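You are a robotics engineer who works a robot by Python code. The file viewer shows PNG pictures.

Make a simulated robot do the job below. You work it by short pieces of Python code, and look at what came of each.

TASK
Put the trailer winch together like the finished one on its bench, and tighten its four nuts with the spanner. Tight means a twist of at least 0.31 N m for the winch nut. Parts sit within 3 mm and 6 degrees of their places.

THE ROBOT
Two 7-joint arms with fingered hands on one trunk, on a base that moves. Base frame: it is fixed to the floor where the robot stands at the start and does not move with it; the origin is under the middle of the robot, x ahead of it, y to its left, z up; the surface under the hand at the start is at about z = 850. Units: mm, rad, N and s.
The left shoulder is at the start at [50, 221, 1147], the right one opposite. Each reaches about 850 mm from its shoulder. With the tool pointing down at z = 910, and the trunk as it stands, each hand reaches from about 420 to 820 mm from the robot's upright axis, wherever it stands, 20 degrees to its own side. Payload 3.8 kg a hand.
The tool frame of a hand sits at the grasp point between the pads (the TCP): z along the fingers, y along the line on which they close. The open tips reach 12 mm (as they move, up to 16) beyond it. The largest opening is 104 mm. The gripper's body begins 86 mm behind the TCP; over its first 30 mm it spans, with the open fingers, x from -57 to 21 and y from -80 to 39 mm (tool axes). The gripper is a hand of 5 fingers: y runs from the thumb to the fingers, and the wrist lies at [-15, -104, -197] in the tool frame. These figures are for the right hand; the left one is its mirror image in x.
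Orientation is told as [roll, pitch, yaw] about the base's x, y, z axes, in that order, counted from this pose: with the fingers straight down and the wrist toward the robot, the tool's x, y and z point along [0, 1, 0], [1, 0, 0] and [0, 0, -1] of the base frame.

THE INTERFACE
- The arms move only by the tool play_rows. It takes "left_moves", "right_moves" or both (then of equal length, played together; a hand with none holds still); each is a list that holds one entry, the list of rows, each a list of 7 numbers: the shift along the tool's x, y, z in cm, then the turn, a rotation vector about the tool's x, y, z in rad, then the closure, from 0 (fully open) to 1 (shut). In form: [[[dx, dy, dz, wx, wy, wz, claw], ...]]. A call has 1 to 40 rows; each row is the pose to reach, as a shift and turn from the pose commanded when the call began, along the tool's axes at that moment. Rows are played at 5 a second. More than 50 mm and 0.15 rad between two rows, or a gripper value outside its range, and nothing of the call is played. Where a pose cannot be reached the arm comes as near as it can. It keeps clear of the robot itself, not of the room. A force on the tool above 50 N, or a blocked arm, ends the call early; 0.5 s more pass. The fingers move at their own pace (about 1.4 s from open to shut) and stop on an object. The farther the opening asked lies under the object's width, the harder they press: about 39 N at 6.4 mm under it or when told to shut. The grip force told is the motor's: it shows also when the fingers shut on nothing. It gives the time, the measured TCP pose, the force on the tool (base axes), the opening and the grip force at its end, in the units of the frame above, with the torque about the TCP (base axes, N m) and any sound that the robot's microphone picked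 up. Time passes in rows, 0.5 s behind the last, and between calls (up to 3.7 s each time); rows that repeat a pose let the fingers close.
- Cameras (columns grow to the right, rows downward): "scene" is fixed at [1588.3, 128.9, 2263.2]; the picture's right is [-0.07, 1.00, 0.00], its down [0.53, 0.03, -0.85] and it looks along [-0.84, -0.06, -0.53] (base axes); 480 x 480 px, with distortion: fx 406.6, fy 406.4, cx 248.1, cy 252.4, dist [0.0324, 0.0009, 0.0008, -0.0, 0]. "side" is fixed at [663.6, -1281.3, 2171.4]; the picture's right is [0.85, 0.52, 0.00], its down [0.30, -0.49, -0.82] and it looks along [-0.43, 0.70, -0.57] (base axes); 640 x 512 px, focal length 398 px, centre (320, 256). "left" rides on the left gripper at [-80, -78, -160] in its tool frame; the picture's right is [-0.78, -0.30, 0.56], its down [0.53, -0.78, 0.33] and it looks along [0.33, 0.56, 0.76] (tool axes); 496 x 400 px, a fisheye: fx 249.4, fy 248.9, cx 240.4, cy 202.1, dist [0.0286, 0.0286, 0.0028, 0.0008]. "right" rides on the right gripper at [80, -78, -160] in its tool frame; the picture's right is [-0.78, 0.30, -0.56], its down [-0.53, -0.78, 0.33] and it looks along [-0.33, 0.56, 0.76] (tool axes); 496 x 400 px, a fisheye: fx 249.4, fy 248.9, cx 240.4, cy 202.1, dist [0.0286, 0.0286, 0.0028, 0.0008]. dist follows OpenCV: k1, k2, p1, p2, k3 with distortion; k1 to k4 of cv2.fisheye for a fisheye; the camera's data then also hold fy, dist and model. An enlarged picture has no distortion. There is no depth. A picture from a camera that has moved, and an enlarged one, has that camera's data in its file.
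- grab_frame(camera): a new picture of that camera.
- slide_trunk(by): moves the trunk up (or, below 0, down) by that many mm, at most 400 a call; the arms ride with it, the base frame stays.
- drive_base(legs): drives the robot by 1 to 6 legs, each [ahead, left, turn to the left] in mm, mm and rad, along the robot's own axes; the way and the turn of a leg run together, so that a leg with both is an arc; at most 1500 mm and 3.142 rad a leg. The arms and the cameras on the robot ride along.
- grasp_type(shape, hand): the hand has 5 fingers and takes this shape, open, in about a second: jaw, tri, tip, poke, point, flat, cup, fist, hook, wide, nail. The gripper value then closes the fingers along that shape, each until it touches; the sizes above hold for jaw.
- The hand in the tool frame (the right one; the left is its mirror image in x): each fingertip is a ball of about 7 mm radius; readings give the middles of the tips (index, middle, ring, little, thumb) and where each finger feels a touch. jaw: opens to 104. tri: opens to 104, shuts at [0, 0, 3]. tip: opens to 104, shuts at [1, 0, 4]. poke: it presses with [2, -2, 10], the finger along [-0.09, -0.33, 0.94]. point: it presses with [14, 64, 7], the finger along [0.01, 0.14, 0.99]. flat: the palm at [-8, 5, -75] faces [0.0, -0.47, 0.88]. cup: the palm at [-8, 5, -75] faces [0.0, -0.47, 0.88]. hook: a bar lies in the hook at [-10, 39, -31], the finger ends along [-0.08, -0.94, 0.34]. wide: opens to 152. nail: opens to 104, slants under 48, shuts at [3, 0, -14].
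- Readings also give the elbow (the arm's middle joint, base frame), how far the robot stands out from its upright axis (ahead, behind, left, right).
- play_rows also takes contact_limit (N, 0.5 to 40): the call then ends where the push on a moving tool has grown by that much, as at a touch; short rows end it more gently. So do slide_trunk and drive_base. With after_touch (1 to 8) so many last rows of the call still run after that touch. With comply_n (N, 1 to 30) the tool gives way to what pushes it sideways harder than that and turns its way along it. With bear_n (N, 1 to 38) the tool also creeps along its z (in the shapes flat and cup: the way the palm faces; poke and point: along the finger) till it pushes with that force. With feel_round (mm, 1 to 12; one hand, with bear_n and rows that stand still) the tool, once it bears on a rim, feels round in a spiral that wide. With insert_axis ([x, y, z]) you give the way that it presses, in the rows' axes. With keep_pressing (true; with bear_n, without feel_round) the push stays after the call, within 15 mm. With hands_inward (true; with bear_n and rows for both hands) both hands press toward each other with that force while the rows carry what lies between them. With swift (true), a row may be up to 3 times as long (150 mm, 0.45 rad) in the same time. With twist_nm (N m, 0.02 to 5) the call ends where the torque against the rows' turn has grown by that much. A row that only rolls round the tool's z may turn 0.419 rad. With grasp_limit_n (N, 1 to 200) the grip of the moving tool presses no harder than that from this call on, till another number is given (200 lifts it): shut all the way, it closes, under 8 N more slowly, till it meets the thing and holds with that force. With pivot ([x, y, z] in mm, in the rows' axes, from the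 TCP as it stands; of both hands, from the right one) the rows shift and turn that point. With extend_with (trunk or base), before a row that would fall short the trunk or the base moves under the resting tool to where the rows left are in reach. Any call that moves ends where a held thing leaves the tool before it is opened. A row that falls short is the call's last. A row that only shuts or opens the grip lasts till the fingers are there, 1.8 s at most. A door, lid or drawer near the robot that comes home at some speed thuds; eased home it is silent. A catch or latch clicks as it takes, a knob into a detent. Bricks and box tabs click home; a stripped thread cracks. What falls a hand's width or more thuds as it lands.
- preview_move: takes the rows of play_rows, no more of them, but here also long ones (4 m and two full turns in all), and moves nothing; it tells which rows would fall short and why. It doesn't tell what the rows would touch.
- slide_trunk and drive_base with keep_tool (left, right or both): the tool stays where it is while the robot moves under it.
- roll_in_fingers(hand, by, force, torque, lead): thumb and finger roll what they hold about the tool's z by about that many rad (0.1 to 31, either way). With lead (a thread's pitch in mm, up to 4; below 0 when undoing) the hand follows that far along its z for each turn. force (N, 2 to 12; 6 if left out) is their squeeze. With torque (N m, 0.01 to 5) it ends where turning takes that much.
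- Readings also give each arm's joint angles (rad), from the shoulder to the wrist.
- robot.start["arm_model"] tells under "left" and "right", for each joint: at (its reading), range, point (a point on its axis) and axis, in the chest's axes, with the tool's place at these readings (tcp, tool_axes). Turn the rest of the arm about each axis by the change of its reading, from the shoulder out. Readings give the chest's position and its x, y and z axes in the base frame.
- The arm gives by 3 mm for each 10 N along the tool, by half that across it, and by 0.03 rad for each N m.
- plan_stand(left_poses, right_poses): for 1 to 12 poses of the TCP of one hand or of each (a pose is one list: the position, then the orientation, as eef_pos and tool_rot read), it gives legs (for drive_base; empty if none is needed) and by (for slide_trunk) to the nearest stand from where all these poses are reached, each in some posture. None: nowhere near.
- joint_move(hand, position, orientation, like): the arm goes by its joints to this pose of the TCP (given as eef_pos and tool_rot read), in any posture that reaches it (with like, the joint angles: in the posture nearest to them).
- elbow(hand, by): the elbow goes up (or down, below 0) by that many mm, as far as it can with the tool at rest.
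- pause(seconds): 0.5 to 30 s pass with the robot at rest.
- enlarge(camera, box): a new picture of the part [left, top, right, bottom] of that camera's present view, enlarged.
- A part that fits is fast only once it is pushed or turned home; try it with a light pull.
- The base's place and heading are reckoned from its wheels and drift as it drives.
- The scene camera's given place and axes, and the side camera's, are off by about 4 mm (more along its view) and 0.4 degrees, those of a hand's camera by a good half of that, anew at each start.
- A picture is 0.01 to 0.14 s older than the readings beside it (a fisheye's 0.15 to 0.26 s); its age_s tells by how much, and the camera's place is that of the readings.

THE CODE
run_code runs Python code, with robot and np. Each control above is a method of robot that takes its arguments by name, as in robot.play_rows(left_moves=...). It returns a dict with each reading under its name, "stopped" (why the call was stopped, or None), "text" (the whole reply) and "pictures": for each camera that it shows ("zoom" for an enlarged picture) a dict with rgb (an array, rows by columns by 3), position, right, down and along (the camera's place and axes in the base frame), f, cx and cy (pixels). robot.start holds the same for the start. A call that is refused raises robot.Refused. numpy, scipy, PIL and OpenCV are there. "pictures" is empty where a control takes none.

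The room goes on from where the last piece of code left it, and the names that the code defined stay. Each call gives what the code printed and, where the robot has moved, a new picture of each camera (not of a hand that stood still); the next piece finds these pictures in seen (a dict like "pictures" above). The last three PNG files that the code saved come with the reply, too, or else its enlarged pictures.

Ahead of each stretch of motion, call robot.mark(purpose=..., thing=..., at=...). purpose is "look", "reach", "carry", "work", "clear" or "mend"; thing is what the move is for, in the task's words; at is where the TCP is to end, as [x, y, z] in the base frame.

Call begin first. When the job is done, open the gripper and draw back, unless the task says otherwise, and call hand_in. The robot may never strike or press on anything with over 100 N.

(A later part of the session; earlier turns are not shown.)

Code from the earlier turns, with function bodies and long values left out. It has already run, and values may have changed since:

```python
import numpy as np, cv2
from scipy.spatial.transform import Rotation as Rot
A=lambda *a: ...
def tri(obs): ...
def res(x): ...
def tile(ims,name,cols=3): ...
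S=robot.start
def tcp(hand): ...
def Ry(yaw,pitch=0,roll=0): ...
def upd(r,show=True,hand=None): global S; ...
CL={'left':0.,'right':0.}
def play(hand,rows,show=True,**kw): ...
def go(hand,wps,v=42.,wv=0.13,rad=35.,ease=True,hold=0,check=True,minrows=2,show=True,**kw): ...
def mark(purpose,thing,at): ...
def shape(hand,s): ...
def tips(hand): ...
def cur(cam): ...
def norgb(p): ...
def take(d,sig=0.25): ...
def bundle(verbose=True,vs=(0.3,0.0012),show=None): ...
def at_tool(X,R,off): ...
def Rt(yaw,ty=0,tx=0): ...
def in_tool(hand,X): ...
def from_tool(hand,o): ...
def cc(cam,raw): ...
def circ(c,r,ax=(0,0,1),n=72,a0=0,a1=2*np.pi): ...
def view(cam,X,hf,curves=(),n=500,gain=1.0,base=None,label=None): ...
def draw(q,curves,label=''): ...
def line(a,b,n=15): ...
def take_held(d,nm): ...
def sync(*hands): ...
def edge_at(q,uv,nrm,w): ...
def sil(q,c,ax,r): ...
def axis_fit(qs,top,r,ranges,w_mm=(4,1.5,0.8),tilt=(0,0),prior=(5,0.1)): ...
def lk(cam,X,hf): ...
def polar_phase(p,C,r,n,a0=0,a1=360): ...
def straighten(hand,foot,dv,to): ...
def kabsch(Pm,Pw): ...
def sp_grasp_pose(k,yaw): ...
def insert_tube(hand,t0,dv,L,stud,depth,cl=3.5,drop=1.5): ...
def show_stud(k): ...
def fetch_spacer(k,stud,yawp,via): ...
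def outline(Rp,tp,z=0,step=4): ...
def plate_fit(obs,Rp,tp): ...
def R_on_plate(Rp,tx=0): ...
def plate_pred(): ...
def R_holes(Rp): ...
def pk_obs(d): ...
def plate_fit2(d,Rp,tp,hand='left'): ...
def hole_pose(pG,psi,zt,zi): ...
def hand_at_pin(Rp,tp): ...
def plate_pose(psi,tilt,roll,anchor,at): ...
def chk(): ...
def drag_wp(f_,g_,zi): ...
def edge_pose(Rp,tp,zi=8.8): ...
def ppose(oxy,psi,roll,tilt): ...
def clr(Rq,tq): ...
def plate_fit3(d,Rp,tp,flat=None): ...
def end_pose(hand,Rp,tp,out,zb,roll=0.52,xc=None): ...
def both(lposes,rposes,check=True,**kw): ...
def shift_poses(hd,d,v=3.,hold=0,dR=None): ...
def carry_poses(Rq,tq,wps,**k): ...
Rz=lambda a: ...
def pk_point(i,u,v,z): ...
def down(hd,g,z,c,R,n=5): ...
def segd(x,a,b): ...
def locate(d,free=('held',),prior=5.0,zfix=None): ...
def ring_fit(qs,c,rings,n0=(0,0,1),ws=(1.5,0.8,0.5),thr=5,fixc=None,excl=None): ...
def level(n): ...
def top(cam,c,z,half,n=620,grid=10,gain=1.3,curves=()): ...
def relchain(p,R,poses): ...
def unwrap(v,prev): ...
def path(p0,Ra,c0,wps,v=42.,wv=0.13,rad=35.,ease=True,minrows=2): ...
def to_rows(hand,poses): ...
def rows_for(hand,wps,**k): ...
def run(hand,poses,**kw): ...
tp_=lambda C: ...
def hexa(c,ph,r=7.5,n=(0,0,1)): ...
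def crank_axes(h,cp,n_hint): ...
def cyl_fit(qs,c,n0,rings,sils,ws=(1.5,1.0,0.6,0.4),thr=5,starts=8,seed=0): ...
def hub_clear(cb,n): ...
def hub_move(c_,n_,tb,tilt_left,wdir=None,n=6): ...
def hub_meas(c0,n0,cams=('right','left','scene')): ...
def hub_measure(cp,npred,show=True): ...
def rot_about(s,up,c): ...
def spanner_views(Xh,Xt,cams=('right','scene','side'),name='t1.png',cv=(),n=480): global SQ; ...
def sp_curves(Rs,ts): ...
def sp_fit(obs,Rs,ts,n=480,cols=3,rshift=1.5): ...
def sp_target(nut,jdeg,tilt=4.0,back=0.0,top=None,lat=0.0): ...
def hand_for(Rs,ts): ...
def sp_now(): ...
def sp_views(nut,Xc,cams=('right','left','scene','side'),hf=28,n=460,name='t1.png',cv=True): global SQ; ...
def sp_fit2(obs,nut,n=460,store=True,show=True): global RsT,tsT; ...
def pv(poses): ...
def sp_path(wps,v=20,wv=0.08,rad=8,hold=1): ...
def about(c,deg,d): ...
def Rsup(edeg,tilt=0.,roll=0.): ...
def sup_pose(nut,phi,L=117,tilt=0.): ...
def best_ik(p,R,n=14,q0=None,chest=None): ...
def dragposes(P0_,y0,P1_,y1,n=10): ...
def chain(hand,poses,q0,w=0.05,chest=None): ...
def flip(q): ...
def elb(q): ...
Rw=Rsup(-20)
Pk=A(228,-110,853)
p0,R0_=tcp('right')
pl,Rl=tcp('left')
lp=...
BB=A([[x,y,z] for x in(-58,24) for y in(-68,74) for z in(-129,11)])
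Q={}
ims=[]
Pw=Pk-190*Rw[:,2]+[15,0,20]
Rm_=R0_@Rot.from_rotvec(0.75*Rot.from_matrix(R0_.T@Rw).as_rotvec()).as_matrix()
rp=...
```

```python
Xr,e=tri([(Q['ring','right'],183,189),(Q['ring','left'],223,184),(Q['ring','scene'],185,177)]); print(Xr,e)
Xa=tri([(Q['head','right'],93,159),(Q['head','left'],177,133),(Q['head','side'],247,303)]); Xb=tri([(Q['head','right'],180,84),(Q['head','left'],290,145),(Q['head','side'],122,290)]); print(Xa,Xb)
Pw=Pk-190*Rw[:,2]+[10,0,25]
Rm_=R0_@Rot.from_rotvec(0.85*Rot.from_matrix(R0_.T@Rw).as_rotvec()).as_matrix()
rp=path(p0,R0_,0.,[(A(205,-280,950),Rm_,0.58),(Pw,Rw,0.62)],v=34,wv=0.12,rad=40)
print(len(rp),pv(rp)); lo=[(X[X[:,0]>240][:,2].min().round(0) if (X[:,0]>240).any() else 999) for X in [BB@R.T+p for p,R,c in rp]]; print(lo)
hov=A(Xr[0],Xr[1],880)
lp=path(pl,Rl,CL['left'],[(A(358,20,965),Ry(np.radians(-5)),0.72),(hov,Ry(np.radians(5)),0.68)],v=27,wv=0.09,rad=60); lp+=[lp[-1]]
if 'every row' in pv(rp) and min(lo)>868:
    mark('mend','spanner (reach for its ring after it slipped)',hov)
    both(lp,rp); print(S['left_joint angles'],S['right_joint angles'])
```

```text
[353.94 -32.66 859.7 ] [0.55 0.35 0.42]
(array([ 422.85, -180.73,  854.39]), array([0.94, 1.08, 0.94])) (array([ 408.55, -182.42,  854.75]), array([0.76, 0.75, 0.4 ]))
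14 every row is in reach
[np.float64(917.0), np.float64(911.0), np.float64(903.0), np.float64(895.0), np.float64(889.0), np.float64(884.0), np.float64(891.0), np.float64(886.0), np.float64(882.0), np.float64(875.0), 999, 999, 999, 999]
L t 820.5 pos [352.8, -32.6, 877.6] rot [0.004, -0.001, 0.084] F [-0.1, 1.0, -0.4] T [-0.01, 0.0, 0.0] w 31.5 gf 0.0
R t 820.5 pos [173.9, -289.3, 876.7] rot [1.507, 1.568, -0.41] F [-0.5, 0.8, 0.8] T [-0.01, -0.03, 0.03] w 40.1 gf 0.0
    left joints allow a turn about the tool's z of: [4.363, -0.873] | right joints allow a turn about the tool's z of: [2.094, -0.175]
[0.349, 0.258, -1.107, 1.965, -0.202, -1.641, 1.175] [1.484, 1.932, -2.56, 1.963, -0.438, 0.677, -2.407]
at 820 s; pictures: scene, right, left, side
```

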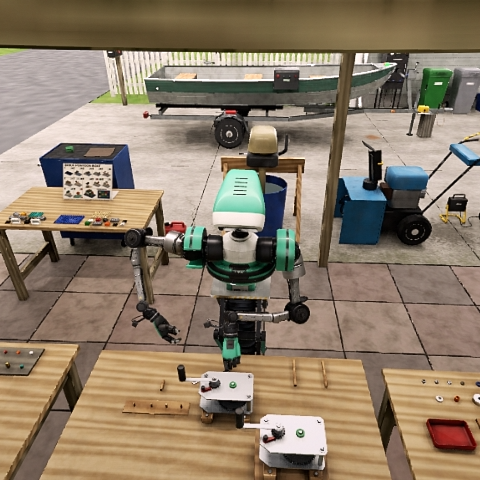

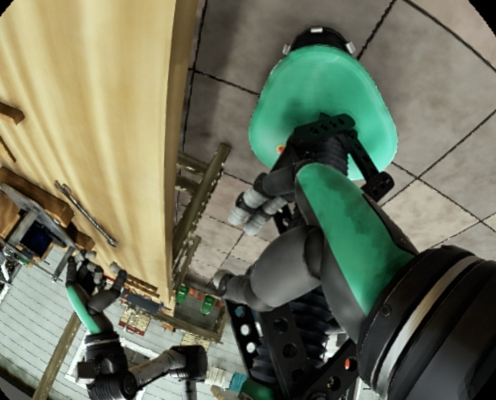

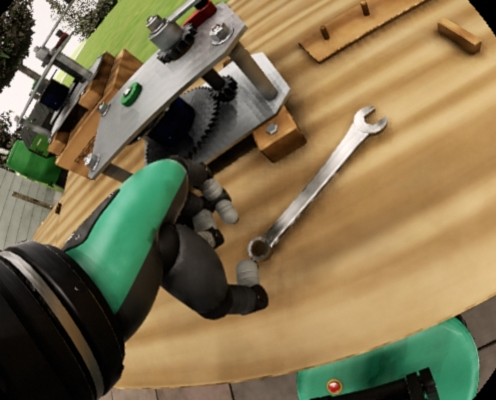

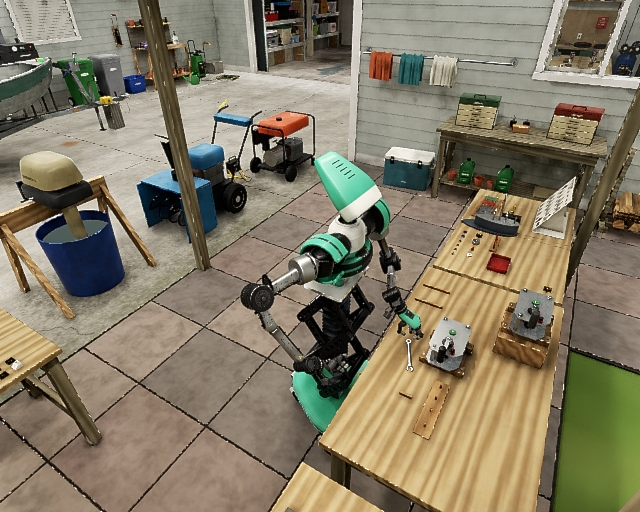

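```python
sync(); pl,Rl=tcp('left'); print(pl,tips('left')[[0,4]],S['left_fingertips'])
Q={}; ims=[]
Xr0=A(353.9,-32.7,857.7)
for c in ('left','right','scene','side'):
    im,q=view(c,Xr0+[0,0,6],34,[circ(Xr0,10.5,n=24),circ(tips('left')[0],7,n=12),circ(tips('left')[4],7,n=12)],n=480,gain=1.2); Q[c]=q; ims.append(im)
tile(ims,'t1.png',2)
```

```text
[353.49 -32.02 878.24] [[378.97 -31.9  891.24]
 [329.92 -35.75 893.13]] [[-2.0, 25.4, -13.0], [8.7, -4.1, -46.3], [25.4, -7.1, -55.3], [35.6, -8.0, -62.3], [-1.7, -23.8, -14.9]]
at 820 s; pictures: t1.png
```

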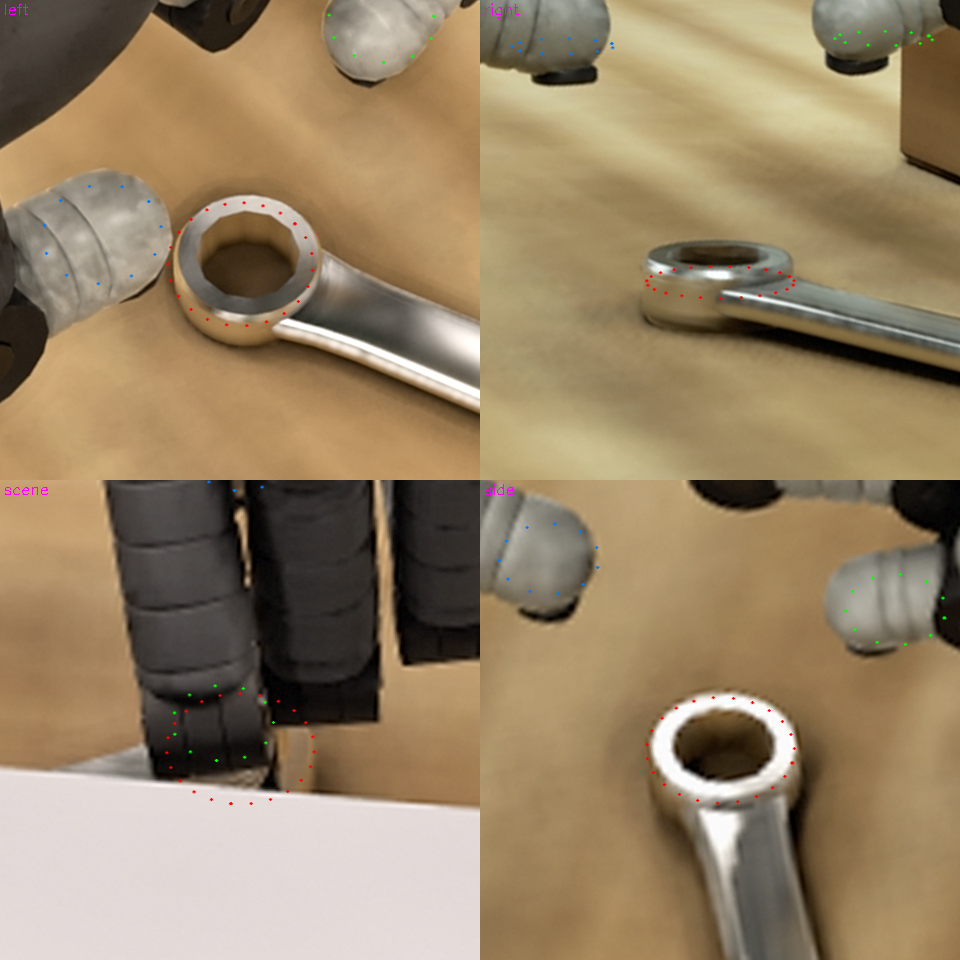

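```python
Pg=A(353.3,-31.0,841.5)
mark('mend','spanner (pinch its ring)',Pg+[0,0,1.5])
go('left',[(Pg+[0,0,8],Rl,0.68)],v=14,ease=False,show=False)
go('left',[(Pg,Rl,0.68)],v=2.5,ease=False,contact_limit=3)
r=robot.play_rows(left_moves=[[[0,0,0,0,0,0,1.0]]*3],grasp_limit_n=5,bear_n=3); CL['left']=1.0; upd(r,True,'left')
ims=[view(c,Xr0,34,[],n=480,gain=1.2)[0] for c in ('left','right','side')]; tile(ims,'t1.png',3)
```

```text
L t 823.2 pos [353.1, -33.2, 842.5] rot [-0.004, 0.0, 0.084] F [0.6, -0.7, 1.3] T [0.03, -0.03, 0.01] w 32.4 gf 0.1
STOPPED: stopped in row 4 (left hand): the force on the tool changed by as much as was asked; the commanded pose now lies on the row's line, as far along as the tool got
    left_touch: [[-5.5, 19.7, -7.0], -, -, -, -] | left joints allow a turn about the tool's z of: [4.363, -1.047] | stopped in row 4 (left hand): the force on the tool changed by as much as was asked; the commanded pose now lies on the row's line, as far along as the tool got
L t 825.4 pos [353.4, -33.1, 842.3] rot [-0.005, 0.001, 0.085] F [0.4, 1.2, 3.0] T [-0.01, -0.04, 0.02] w 16.0 gf 4.7
    left_mean force: [-0.58, 0.95, 3.96] | left_touch: [[-5.3, 11.5, -11.9], -, -, -, [0.0, -10.5, -10.1]] | right_mean force: [0.02, -0.12, -0.04] | left joints allow a turn about the tool's z of: [4.363, -1.047]
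at 825 s; pictures: scene, right, left, side, t1.png
```

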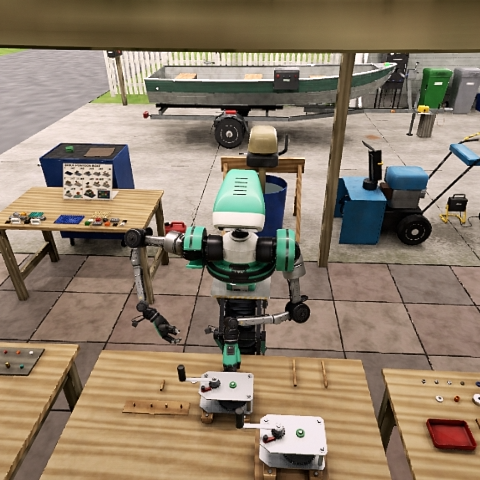

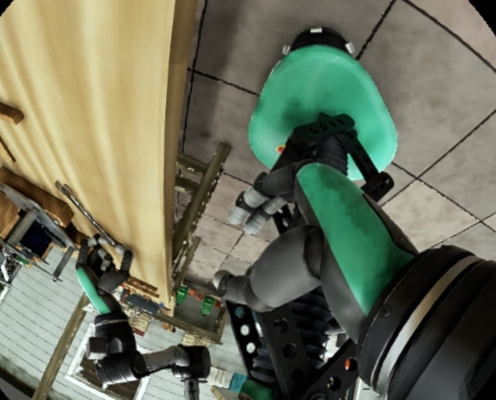

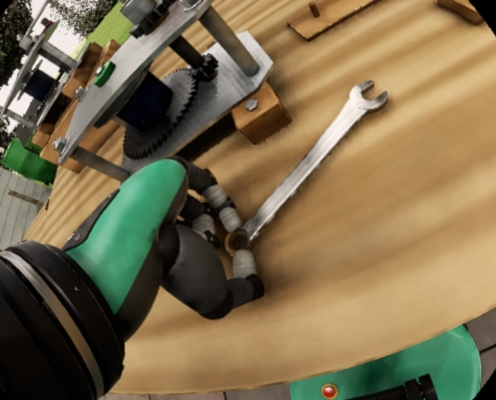

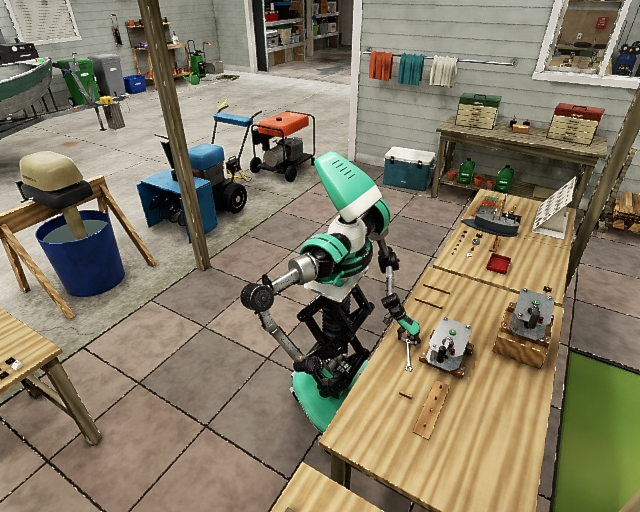

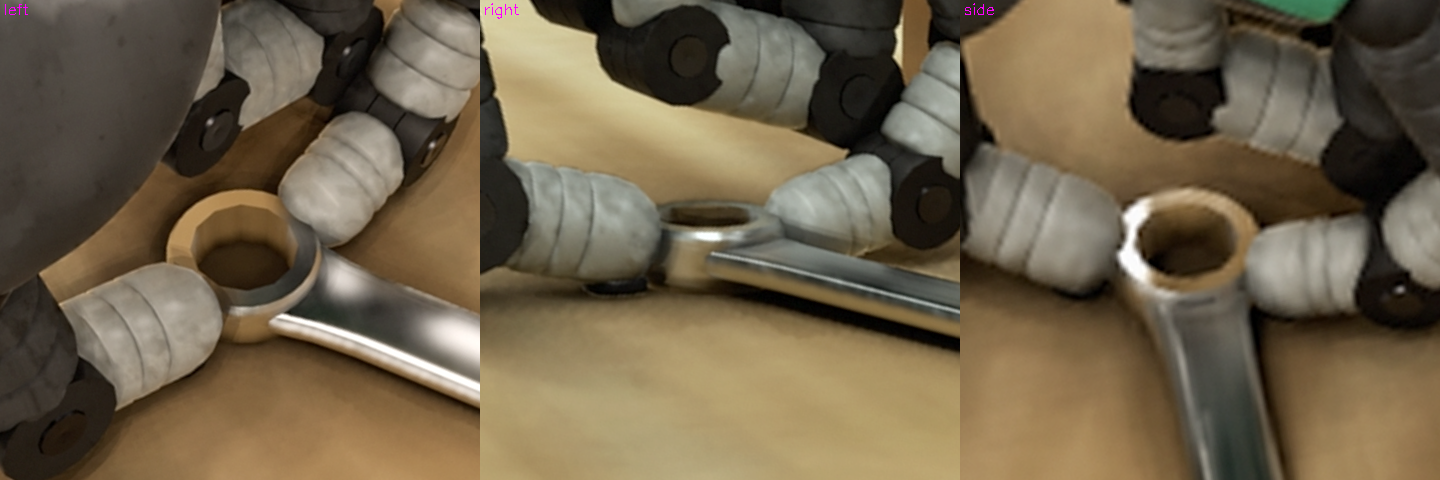

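```python
ims=[top(c,(257,-115),849.7,45,n=480,grid=10) for c in ('left','right','side')]; tile(ims,'t1.png',3)
sync('left'); pl,Rl=tcp('left'); print(pl)
```

```text
[353.7  -32.51 842.84]
at 825 s; pictures: t1.png
```

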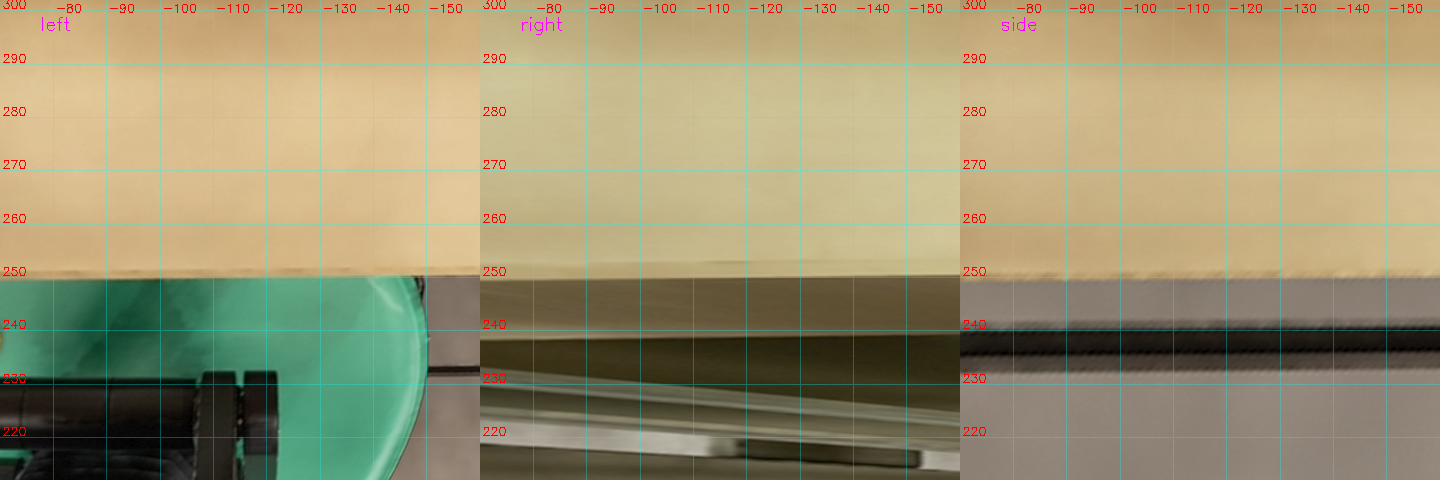

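```python
Pe=A(196,-100,pl[2]+1.6)
wps=[(pl+[-6,0,2.0],Ry(np.radians(6)),1.0),(A(275,-62,pl[2]+2.0),Ry(np.radians(33)),1.0),(Pe,Ry(np.radians(51)),1.0)]
ps=path(pl,Rl,1.0,wps,v=14,wv=0.07,rad=40); ps+=[ps[-1]]
print(len(ps)); mark('mend','spanner (slide its tail over the bench edge for a firm grip)',Pe)
run('left',ps); print(S['left_joint angles'])
ims=[top(c,(265,-125),854,100,n=600,grid=20) for c in ('left','side')]; tile(ims,'t1.png',2)
```

```text
17
L t 830.0 pos [195.7, -99.4, 843.5] rot [0.006, -0.005, 0.897] F [0.2, -0.7, 0.1] T [0.0, -0.02, 0.0] w 14.6 gf 4.3
    left_touch: [[-4.9, 9.4, -12.4], -, -, -, [-0.9, -11.5, -13.0]] | left joints allow a turn about the tool's z of: [6.283, 0.0]
[1.023, -0.255, -1.991, 1.614, 0.862, -2.014, 2.927]
at 830 s; pictures: scene, left, side, t1.png
```

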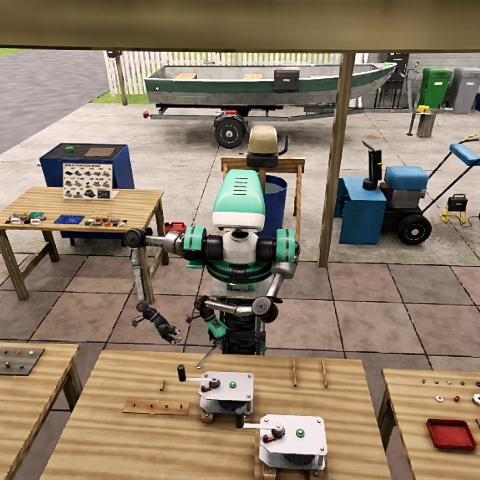

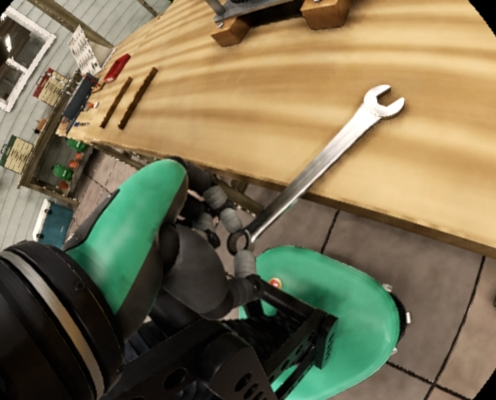

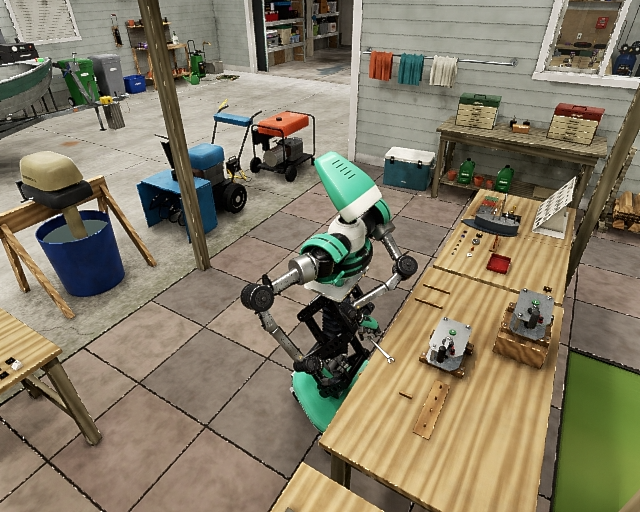

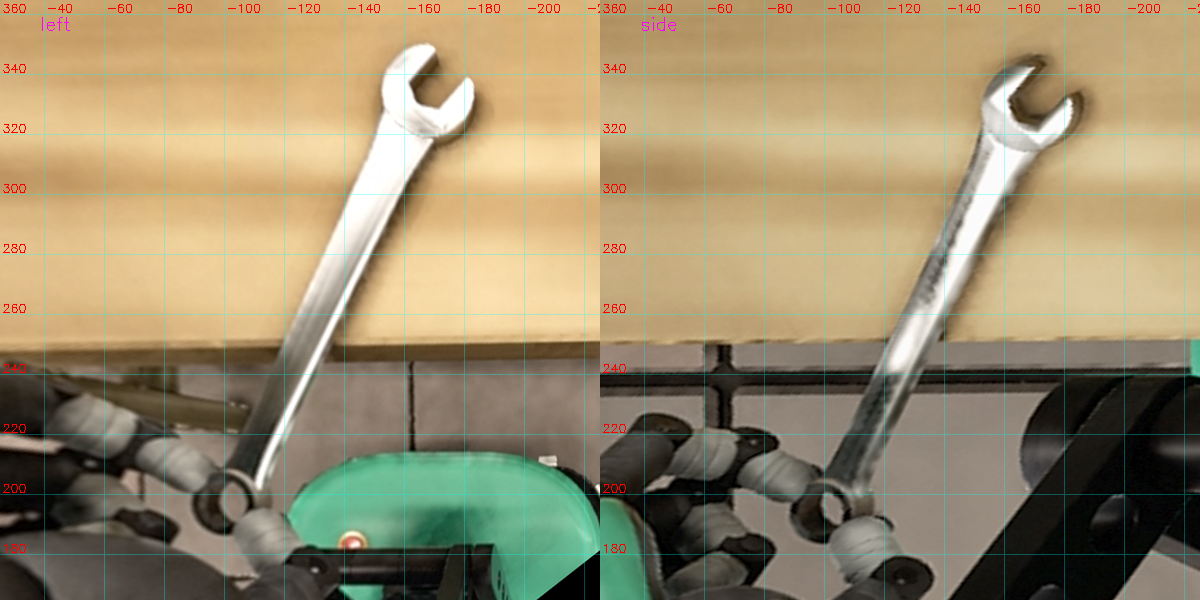

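```python
Q={}; ims=[]
for k,X,hf in (('ring',(200,-102,857),26),('mid',(262,-134,853),75)):
    for c in ('left','right','scene','side'):
        im,q=view(c,X,hf,[],n=400,gain=1.4); Q[k,c]=q; ims.append(im)
tile(ims,'t1.png',4)
```

```text
at 830 s; pictures: t1.png
```

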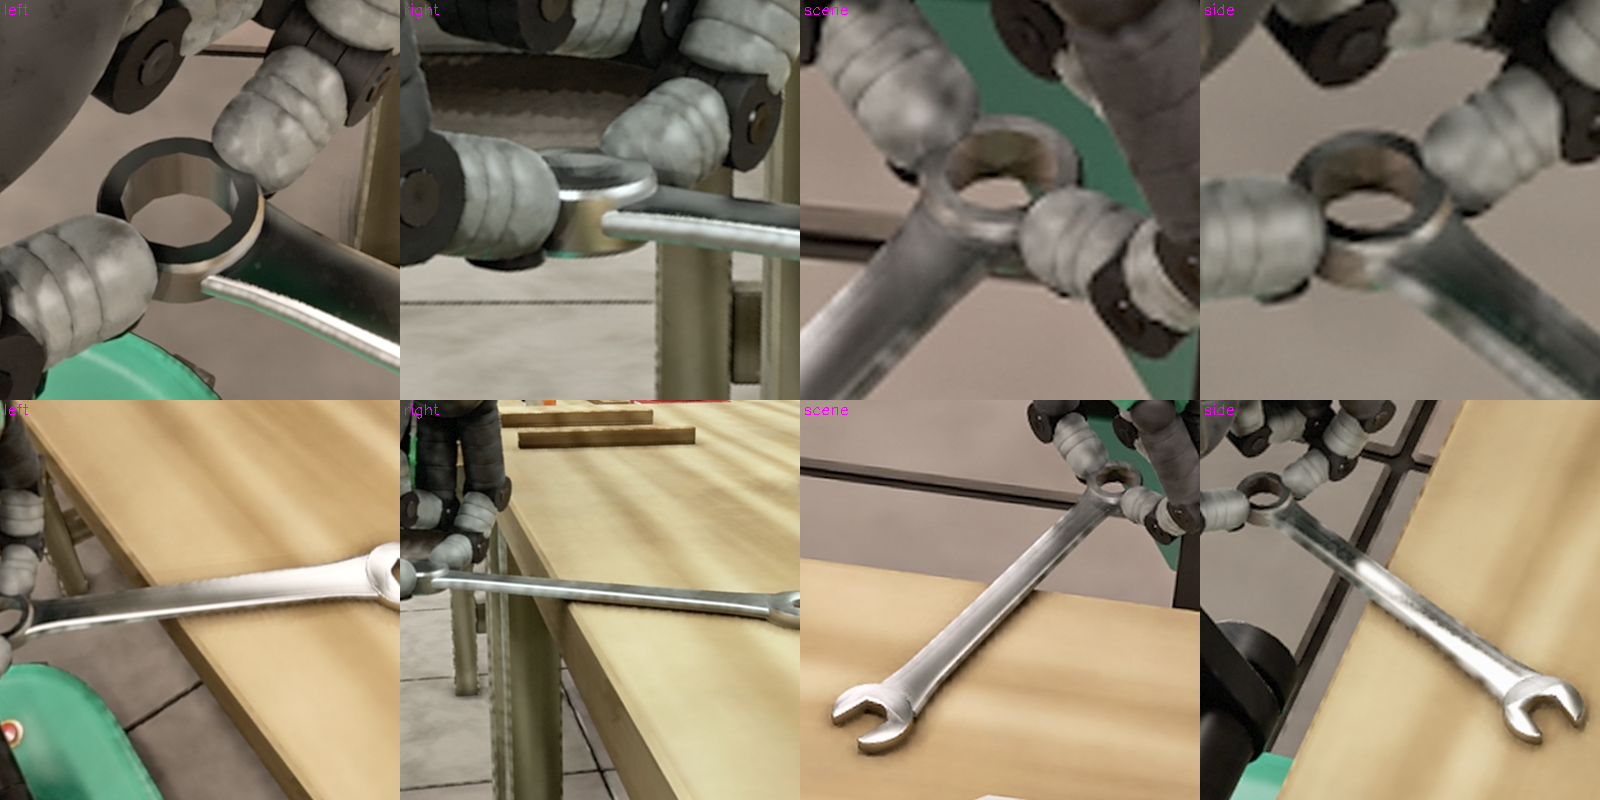

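```python
Xr,e=tri([(Q['ring','left'],178,200),(Q['ring','right'],196,172),(Q['ring','scene'],203,175),(Q['ring','side'],172,183)]); print(Xr,e)
pl,Rl=tcp('left'); dz=max(-4.5,min(-2.0,857.0-Xr[2])); d=A(4.0,-2.0,dz); print(d)
mark('mend','spanner (lay its shank on the bench edge)',pl+d)
ps=path(pl,Rl,1.0,[(pl+d,Rl,1.0)],v=2.5,ease=False)+[(pl+d,Rl,1.0)]
run('left',ps)
ims=[]
for k,X,hf in (('ring',(204,-104,855),26),('mid',(262,-134,853),40)):
    for c in ('left','right','scene','side'):
        im,q=view(c,X,hf,[],n=400,gain=1.4); Q[k,c]=q; ims.append(im)
tile(ims,'t1.png',4)
```

```text
[ 197.88 -103.02  860.06] [1.33 1.86 1.17 1.3 ]
[ 4.   -2.   -3.06]
L t 830.9 pos [198.9, -101.5, 841.5] rot [0.004, -0.004, 0.898] F [-0.3, 0.6, 0.2] T [-0.01, -0.03, -0.02] w 14.6 gf 3.3
    left_touch: [[-5.4, 9.3, -11.1], -, -, -, [-1.2, -10.5, -13.9]] | left joints allow a turn about the tool's z of: [6.283, 0.0]
at 831 s; pictures: scene, left, side, t1.png
```

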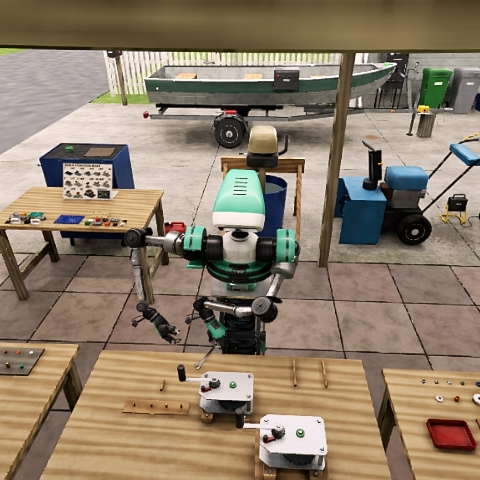

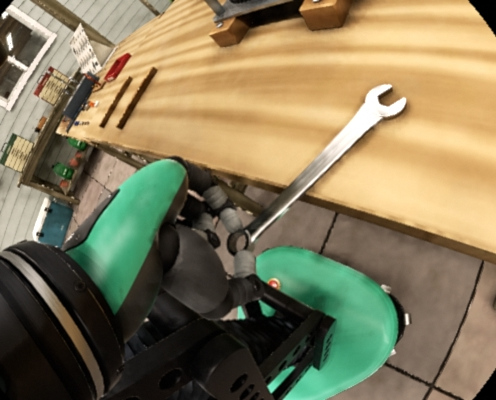

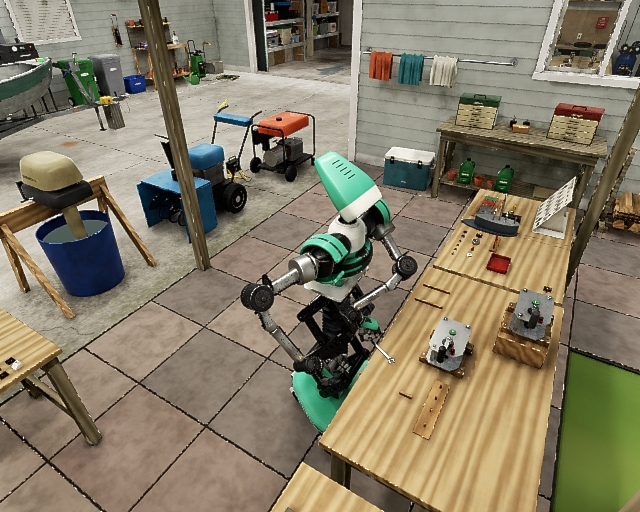

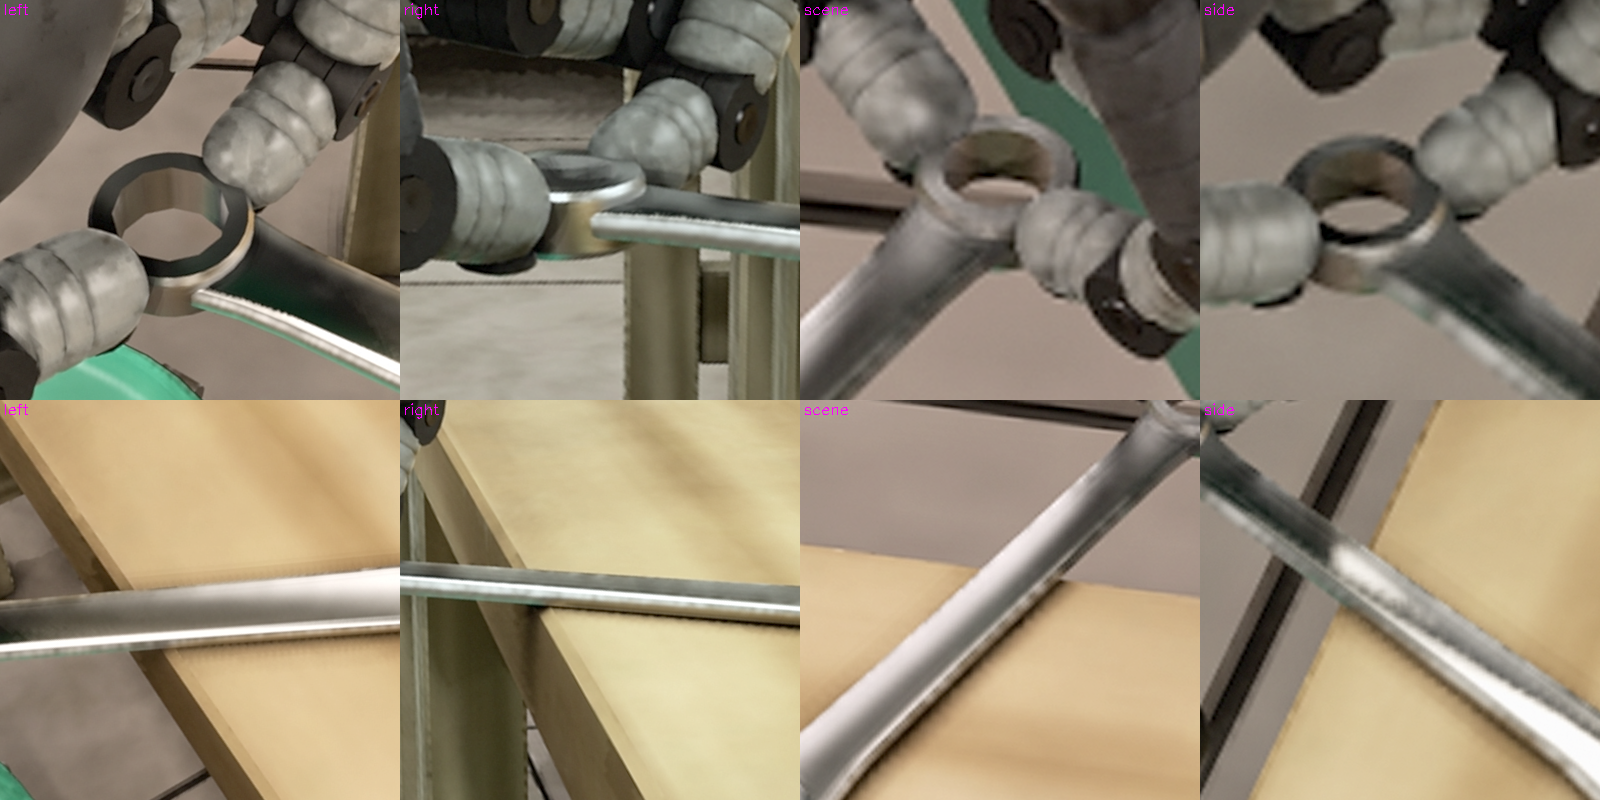

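```python
pl,Rl=tcp('left'); mark('clear','spanner',pl)
play('left',[[0,0,0,0,0,0,c] for c in (0.82,0.77,0.70,0.62)])
ims=[]
for k,X,hf in (('ring',(204,-104,855),26),('mid',(268,-138,853),90)):
    for c in ('left','right','scene','side'):
        im,q=view(c,X,hf,[],n=400,gain=1.4); Q[k,c]=q; ims.append(im)
tile(ims,'t1.png',4)
```

```text
L t 833.0 pos [199.1, -101.5, 841.4] rot [0.004, -0.004, 0.898] F [0.0, -0.1, 0.6] T [0.01, 0.0, 0.01] w 40.1 gf 0.0
    left_mean force: [0.19, 0.0, 0.08] | right_mean force: [0.03, -0.03, 0.13] | left joints allow a turn about the tool's z of: [6.283, 0.0]
at 833 s; pictures: scene, left, side, t1.png
```

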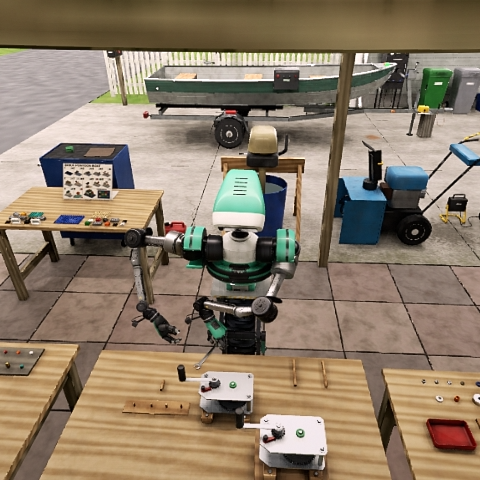

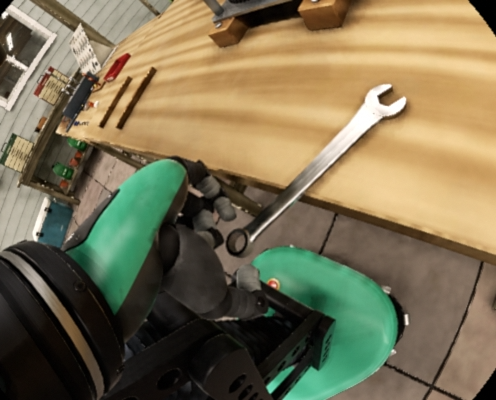

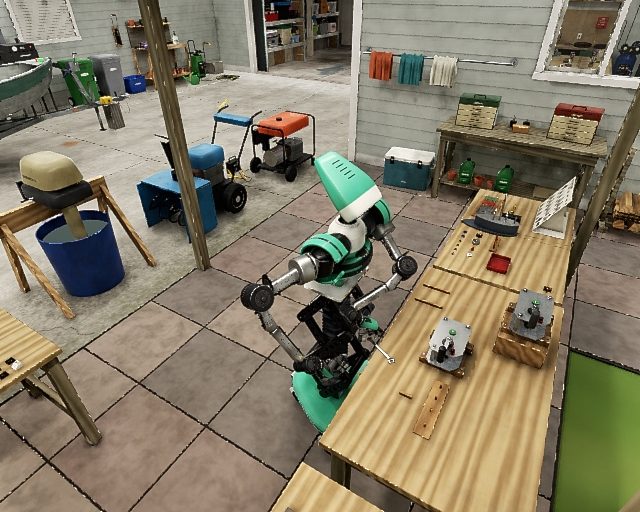

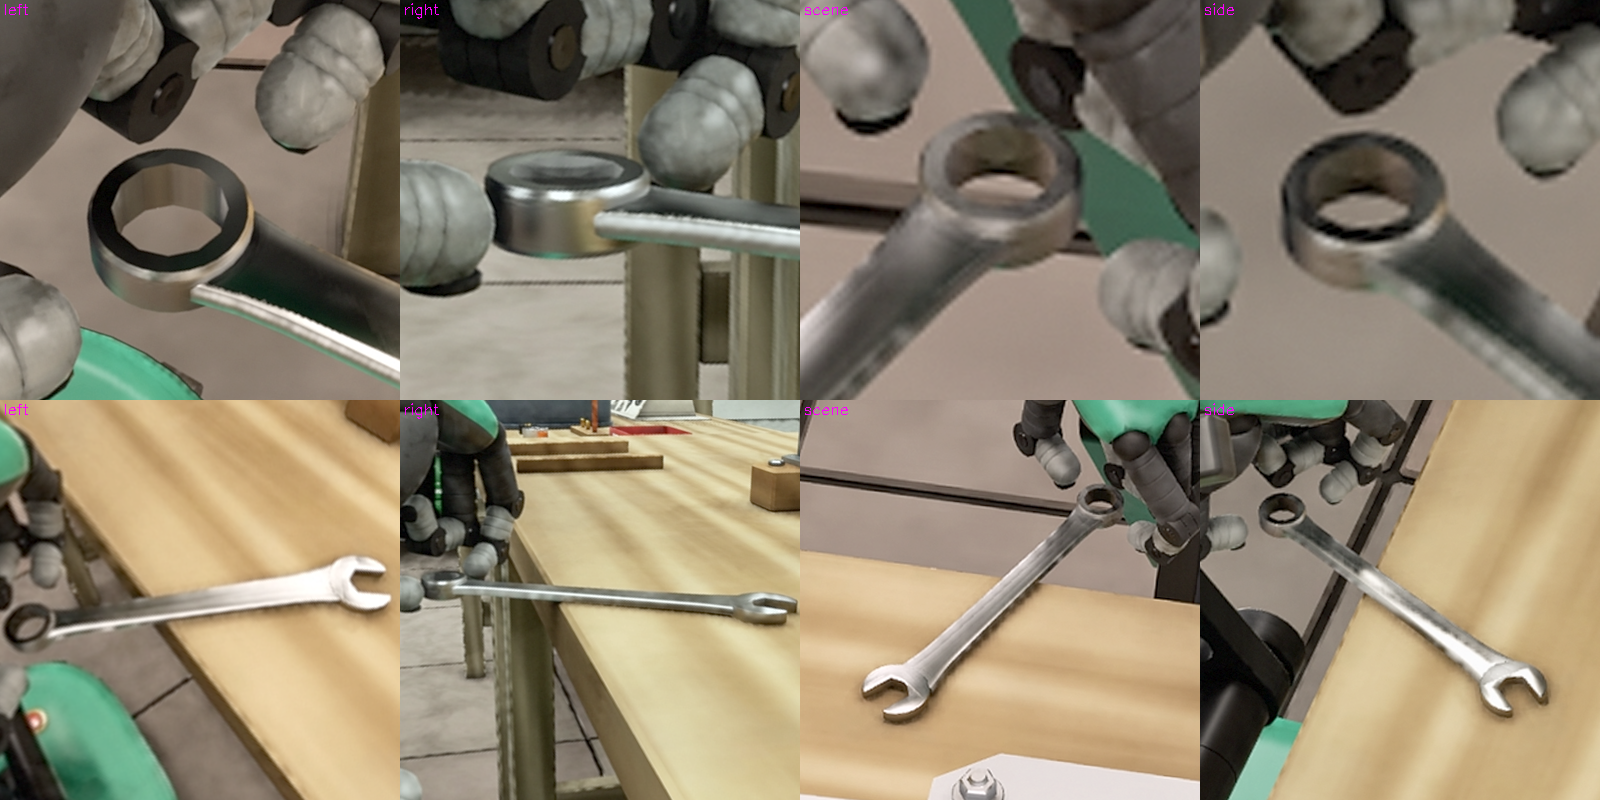

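```python
JA=np.radians(-15); jv=A(np.cos(JA),np.sin(JA),0); jn=A(-np.sin(JA),np.cos(JA),0)
SM={'A':10*jv+6.75*jn,'B':10*jv-6.75*jn,'C':-3.9*jv+6.75*jn,'D':-3.9*jv-6.75*jn,'E':-7.8*jv,'R':A(-151.5,0,1.25)}
Rs=Rot.from_euler('z',np.radians(-26.5)).as_matrix(); ts=A(336,-171.5,855.2)
Q={}; ims=[]
for k,X,hf in (('ring',ts+Rs@SM['R'],20),('head',ts,20)):
    for c in ('left','right','scene','side'):
        im,q=view(c,X,hf,sp_curves(Rs,ts),n=400,gain=1.3); Q[k,c]=q; ims.append(im)
tile(ims,'t1.png',4)
import geo; print(sp_curves.__globals__ is globals())
```

```text
Traceback (most recent call last):
  File "code294", line 9, in <module>
    import geo; print(sp_curves.__globals__ is globals())
    ^^^^^^^^^^
NameError: name 'robot' is not defined
at 833 s; pictures: t1.png
```

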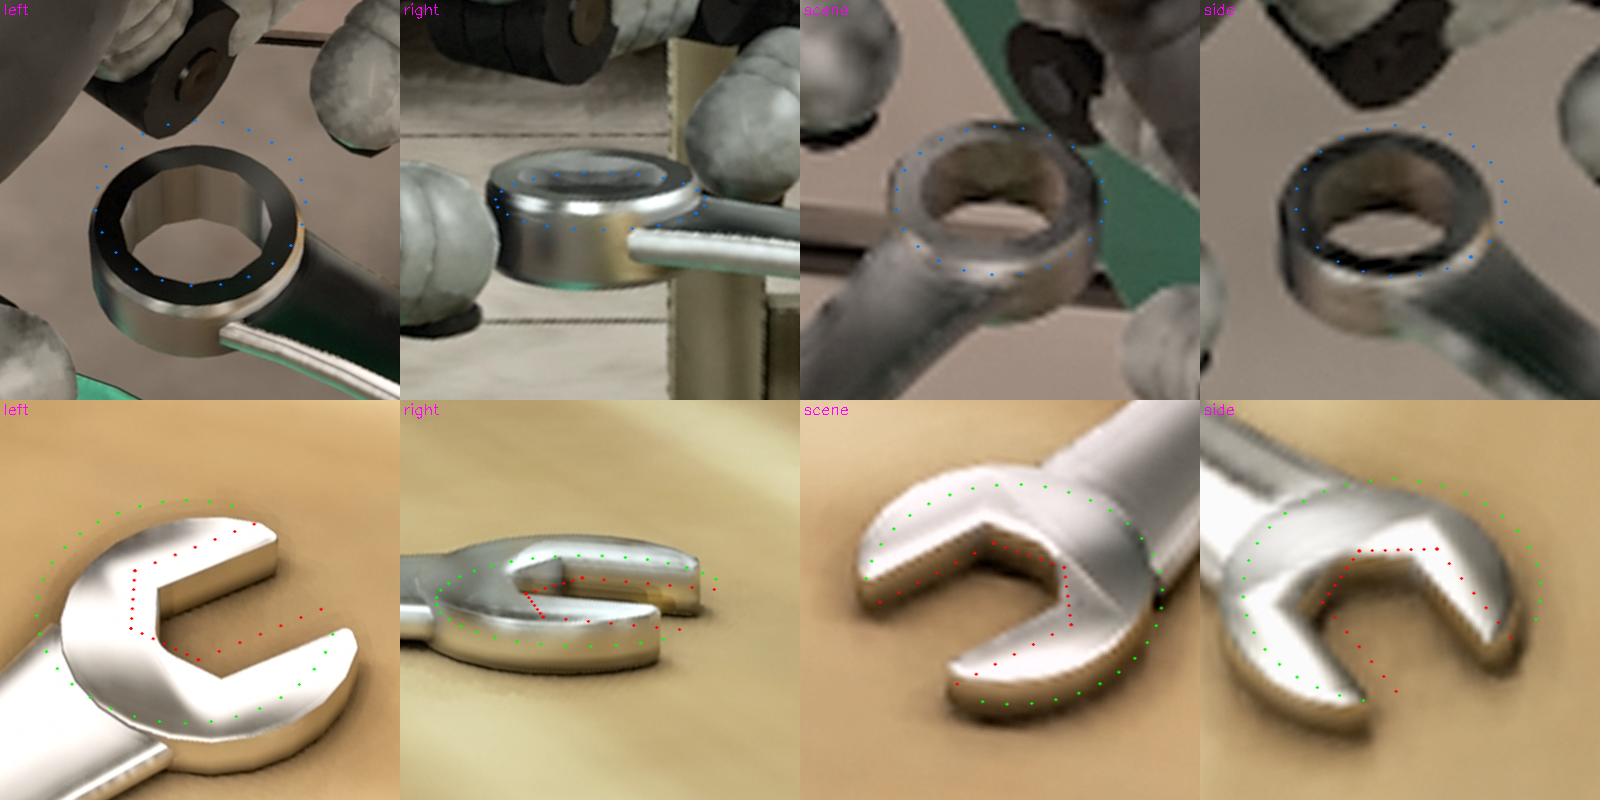

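```python
Xr,e=tri([(Q['ring','right'],194,177),(Q['ring','scene'],193,192),(Q['ring','side'],183,205),(Q['ring','left'],196,225)]); print(Xr,e)
Xr2,e=tri([(Q['ring','scene'],193,192),(Q['ring','side'],183,205)]); print(Xr2,e)
XE,e=tri([(Q['head','scene'],258,168),(Q['head','side'],148,164),(Q['head','left'],157,238)]); print(XE,e)
XE2,e=tri([(Q['head','scene'],258,168),(Q['head','side'],148,164)]); print(XE2,e)
tsE=XE2-Rs@SM['E']; dd=tsE-Xr2; ed=np.degrees(np.arctan2(dd[1],dd[0])); print(tsE,np.linalg.norm(dd),ed)
Rw=Rsup(ed); ev=Rw[:,0]; Pk=A(Xr2[0],Xr2[1],853.0)+27*ev-2.5*Rw[:,2]; print(Pk)
sync(); pl,Rl=tcp('left'); p0,R0_=tcp('right')
LP=A(425,185,1040)
lp=path(pl,Rl,CL['left'],[(pl+[2,0,28],Ry(np.radians(48)),0.62),(A(262,-30,950),Ry(np.radians(15)),0.62),(LP,Ry(np.radians(-52)),0.75)],v=38,wv=0.125,rad=(12,70))
rp=[(p0,R0_,CL['right'])]*6+path(p0,R0_,CL['right'],[(Pk-110*Rw[:,2]+[-4,0,3],Rw,0.62),(Pk-42*Rw[:,2],Rw,0.62)],v=20,wv=0.06,rad=40)
print(len(lp),len(rp),pv(rp)); print(robot.preview_move(left_moves=[to_rows('left',lp)])['text'][:300])
print(A([q[0] for q in lp[:8]]))
```

```text
[ 199.96 -105.86  857.67] [1.66 1.3  0.58 1.75]
[ 198.97 -104.84  856.04] [0.03 0.03]
[ 329.86 -168.02  854.6 ] [1.02 0.37 1.13]
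[ 329.24 -167.16  853.81] [0.05 0.05]
[ 335.09 -172.33  853.81] 151.94487392708498 -26.376418734977154
[ 222.05 -119.07  853.  ]
17 16 right hand would fall short: row 11, 12, 13, 14, 15, 16 (row 11: joint 3, 7 at its end (1 is at the shoulder); short by 10.0 mm and 0.017 rad; another posture of the arm reaches the last pose; with extend_with the robot looks for a place from which the rows are in reach)
left hand would fall short: row 3, 4, 5, 6, 7, 8 (row 3: the arm would meet the robot's body; short by 4.0 mm and 0.017 rad; another posture of the arm reaches the last pose; with extend_with the robot looks for a place from which the rows are in reach)
left fingertips at the last pose, as now bent 
[[ 200.16 -101.95  855.1 ]
 [ 207.65  -94.22  877.19]
 [ 220.43  -79.12  894.31]
 [ 233.24  -63.97  911.39]
 [ 246.56  -47.92  927.48]
 [ 260.72  -30.4   941.95]
 [ 275.76  -11.35  954.75]
 [ 291.65    9.2   965.9 ]]
at 833 s; pictures: scene, side
```

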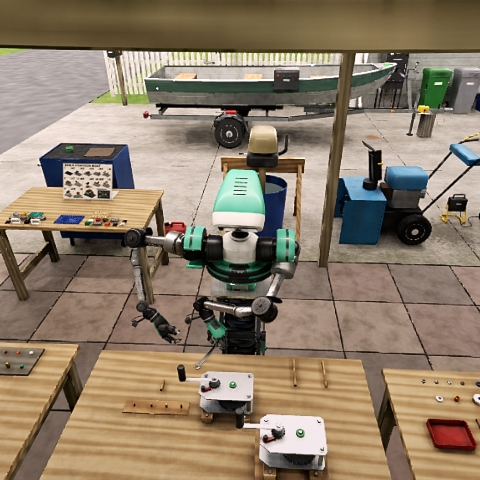

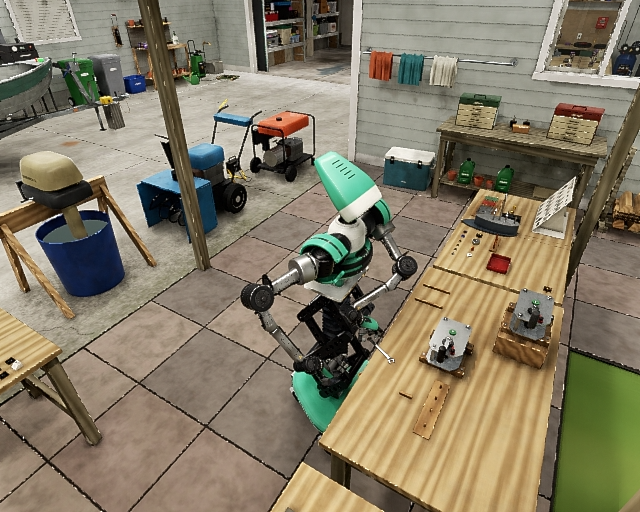

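```python
print(S['right_elbow'],S['left_elbow'])
for mid,yw in [((300,-40,905),20),((320,-30,915),10),((310,0,900),5)]:
    lp=path(pl,Rl,CL['left'],[(pl+[3,0,30],Ry(np.radians(48)),0.62),(A(mid),Ry(np.radians(yw)),0.62),(A(345,90,985),Ry(np.radians(-30)),0.7),(LP,Ry(np.radians(-52)),0.75)],v=36,wv=0.125,rad=(10,70,70))
    print(len(lp),robot.preview_move(left_moves=[to_rows('left',lp)])['text'].split('\n')[0][:300])
o=best_ik(p0,R0_,n=20); seen_=[]
for m,q in o:
    if all(np.abs(q-s).max()>0.25 for s in seen_): seen_.append(q); print(round(m,2),q.round(2),elb(q).round(0))
```

```text
[-69.5, -497.3, 1267.5] [245.3, 120.2, 1118.6]
18 every row is in reach
18 every row is in reach
18 every row is in reach
0.35 [-0.8   0.2   0.67  1.96  1.52 -1.58  1.31] [-174. -298. 1072.]
0.35 [-0.8   0.21  0.67  1.96 -1.62  1.58 -1.84] [-175. -299. 1073.]
0.35 [-0.76  1.86 -0.7   1.96 -2.51 -0.73 -0.08] [  80. -506. 1309.]
0.26 [ 0.85  1.76 -2.07  1.96 -0.    0.63 -2.74] [ -14. -512. 1291.]
0.04 [-0.93  1.93 -0.58  1.97  0.76  0.78  2.97] [ 104. -500. 1310.]
0.0 [ 1.5   1.94 -2.57  1.97  2.68 -0.68  0.76] [ -74. -499. 1265.]
0.0 [ 2.96  1.39  1.98  1.96  0.34  0.66 -3.  ] [  35. -513. 1303.]
at 833 s; pictures: scene, side
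```

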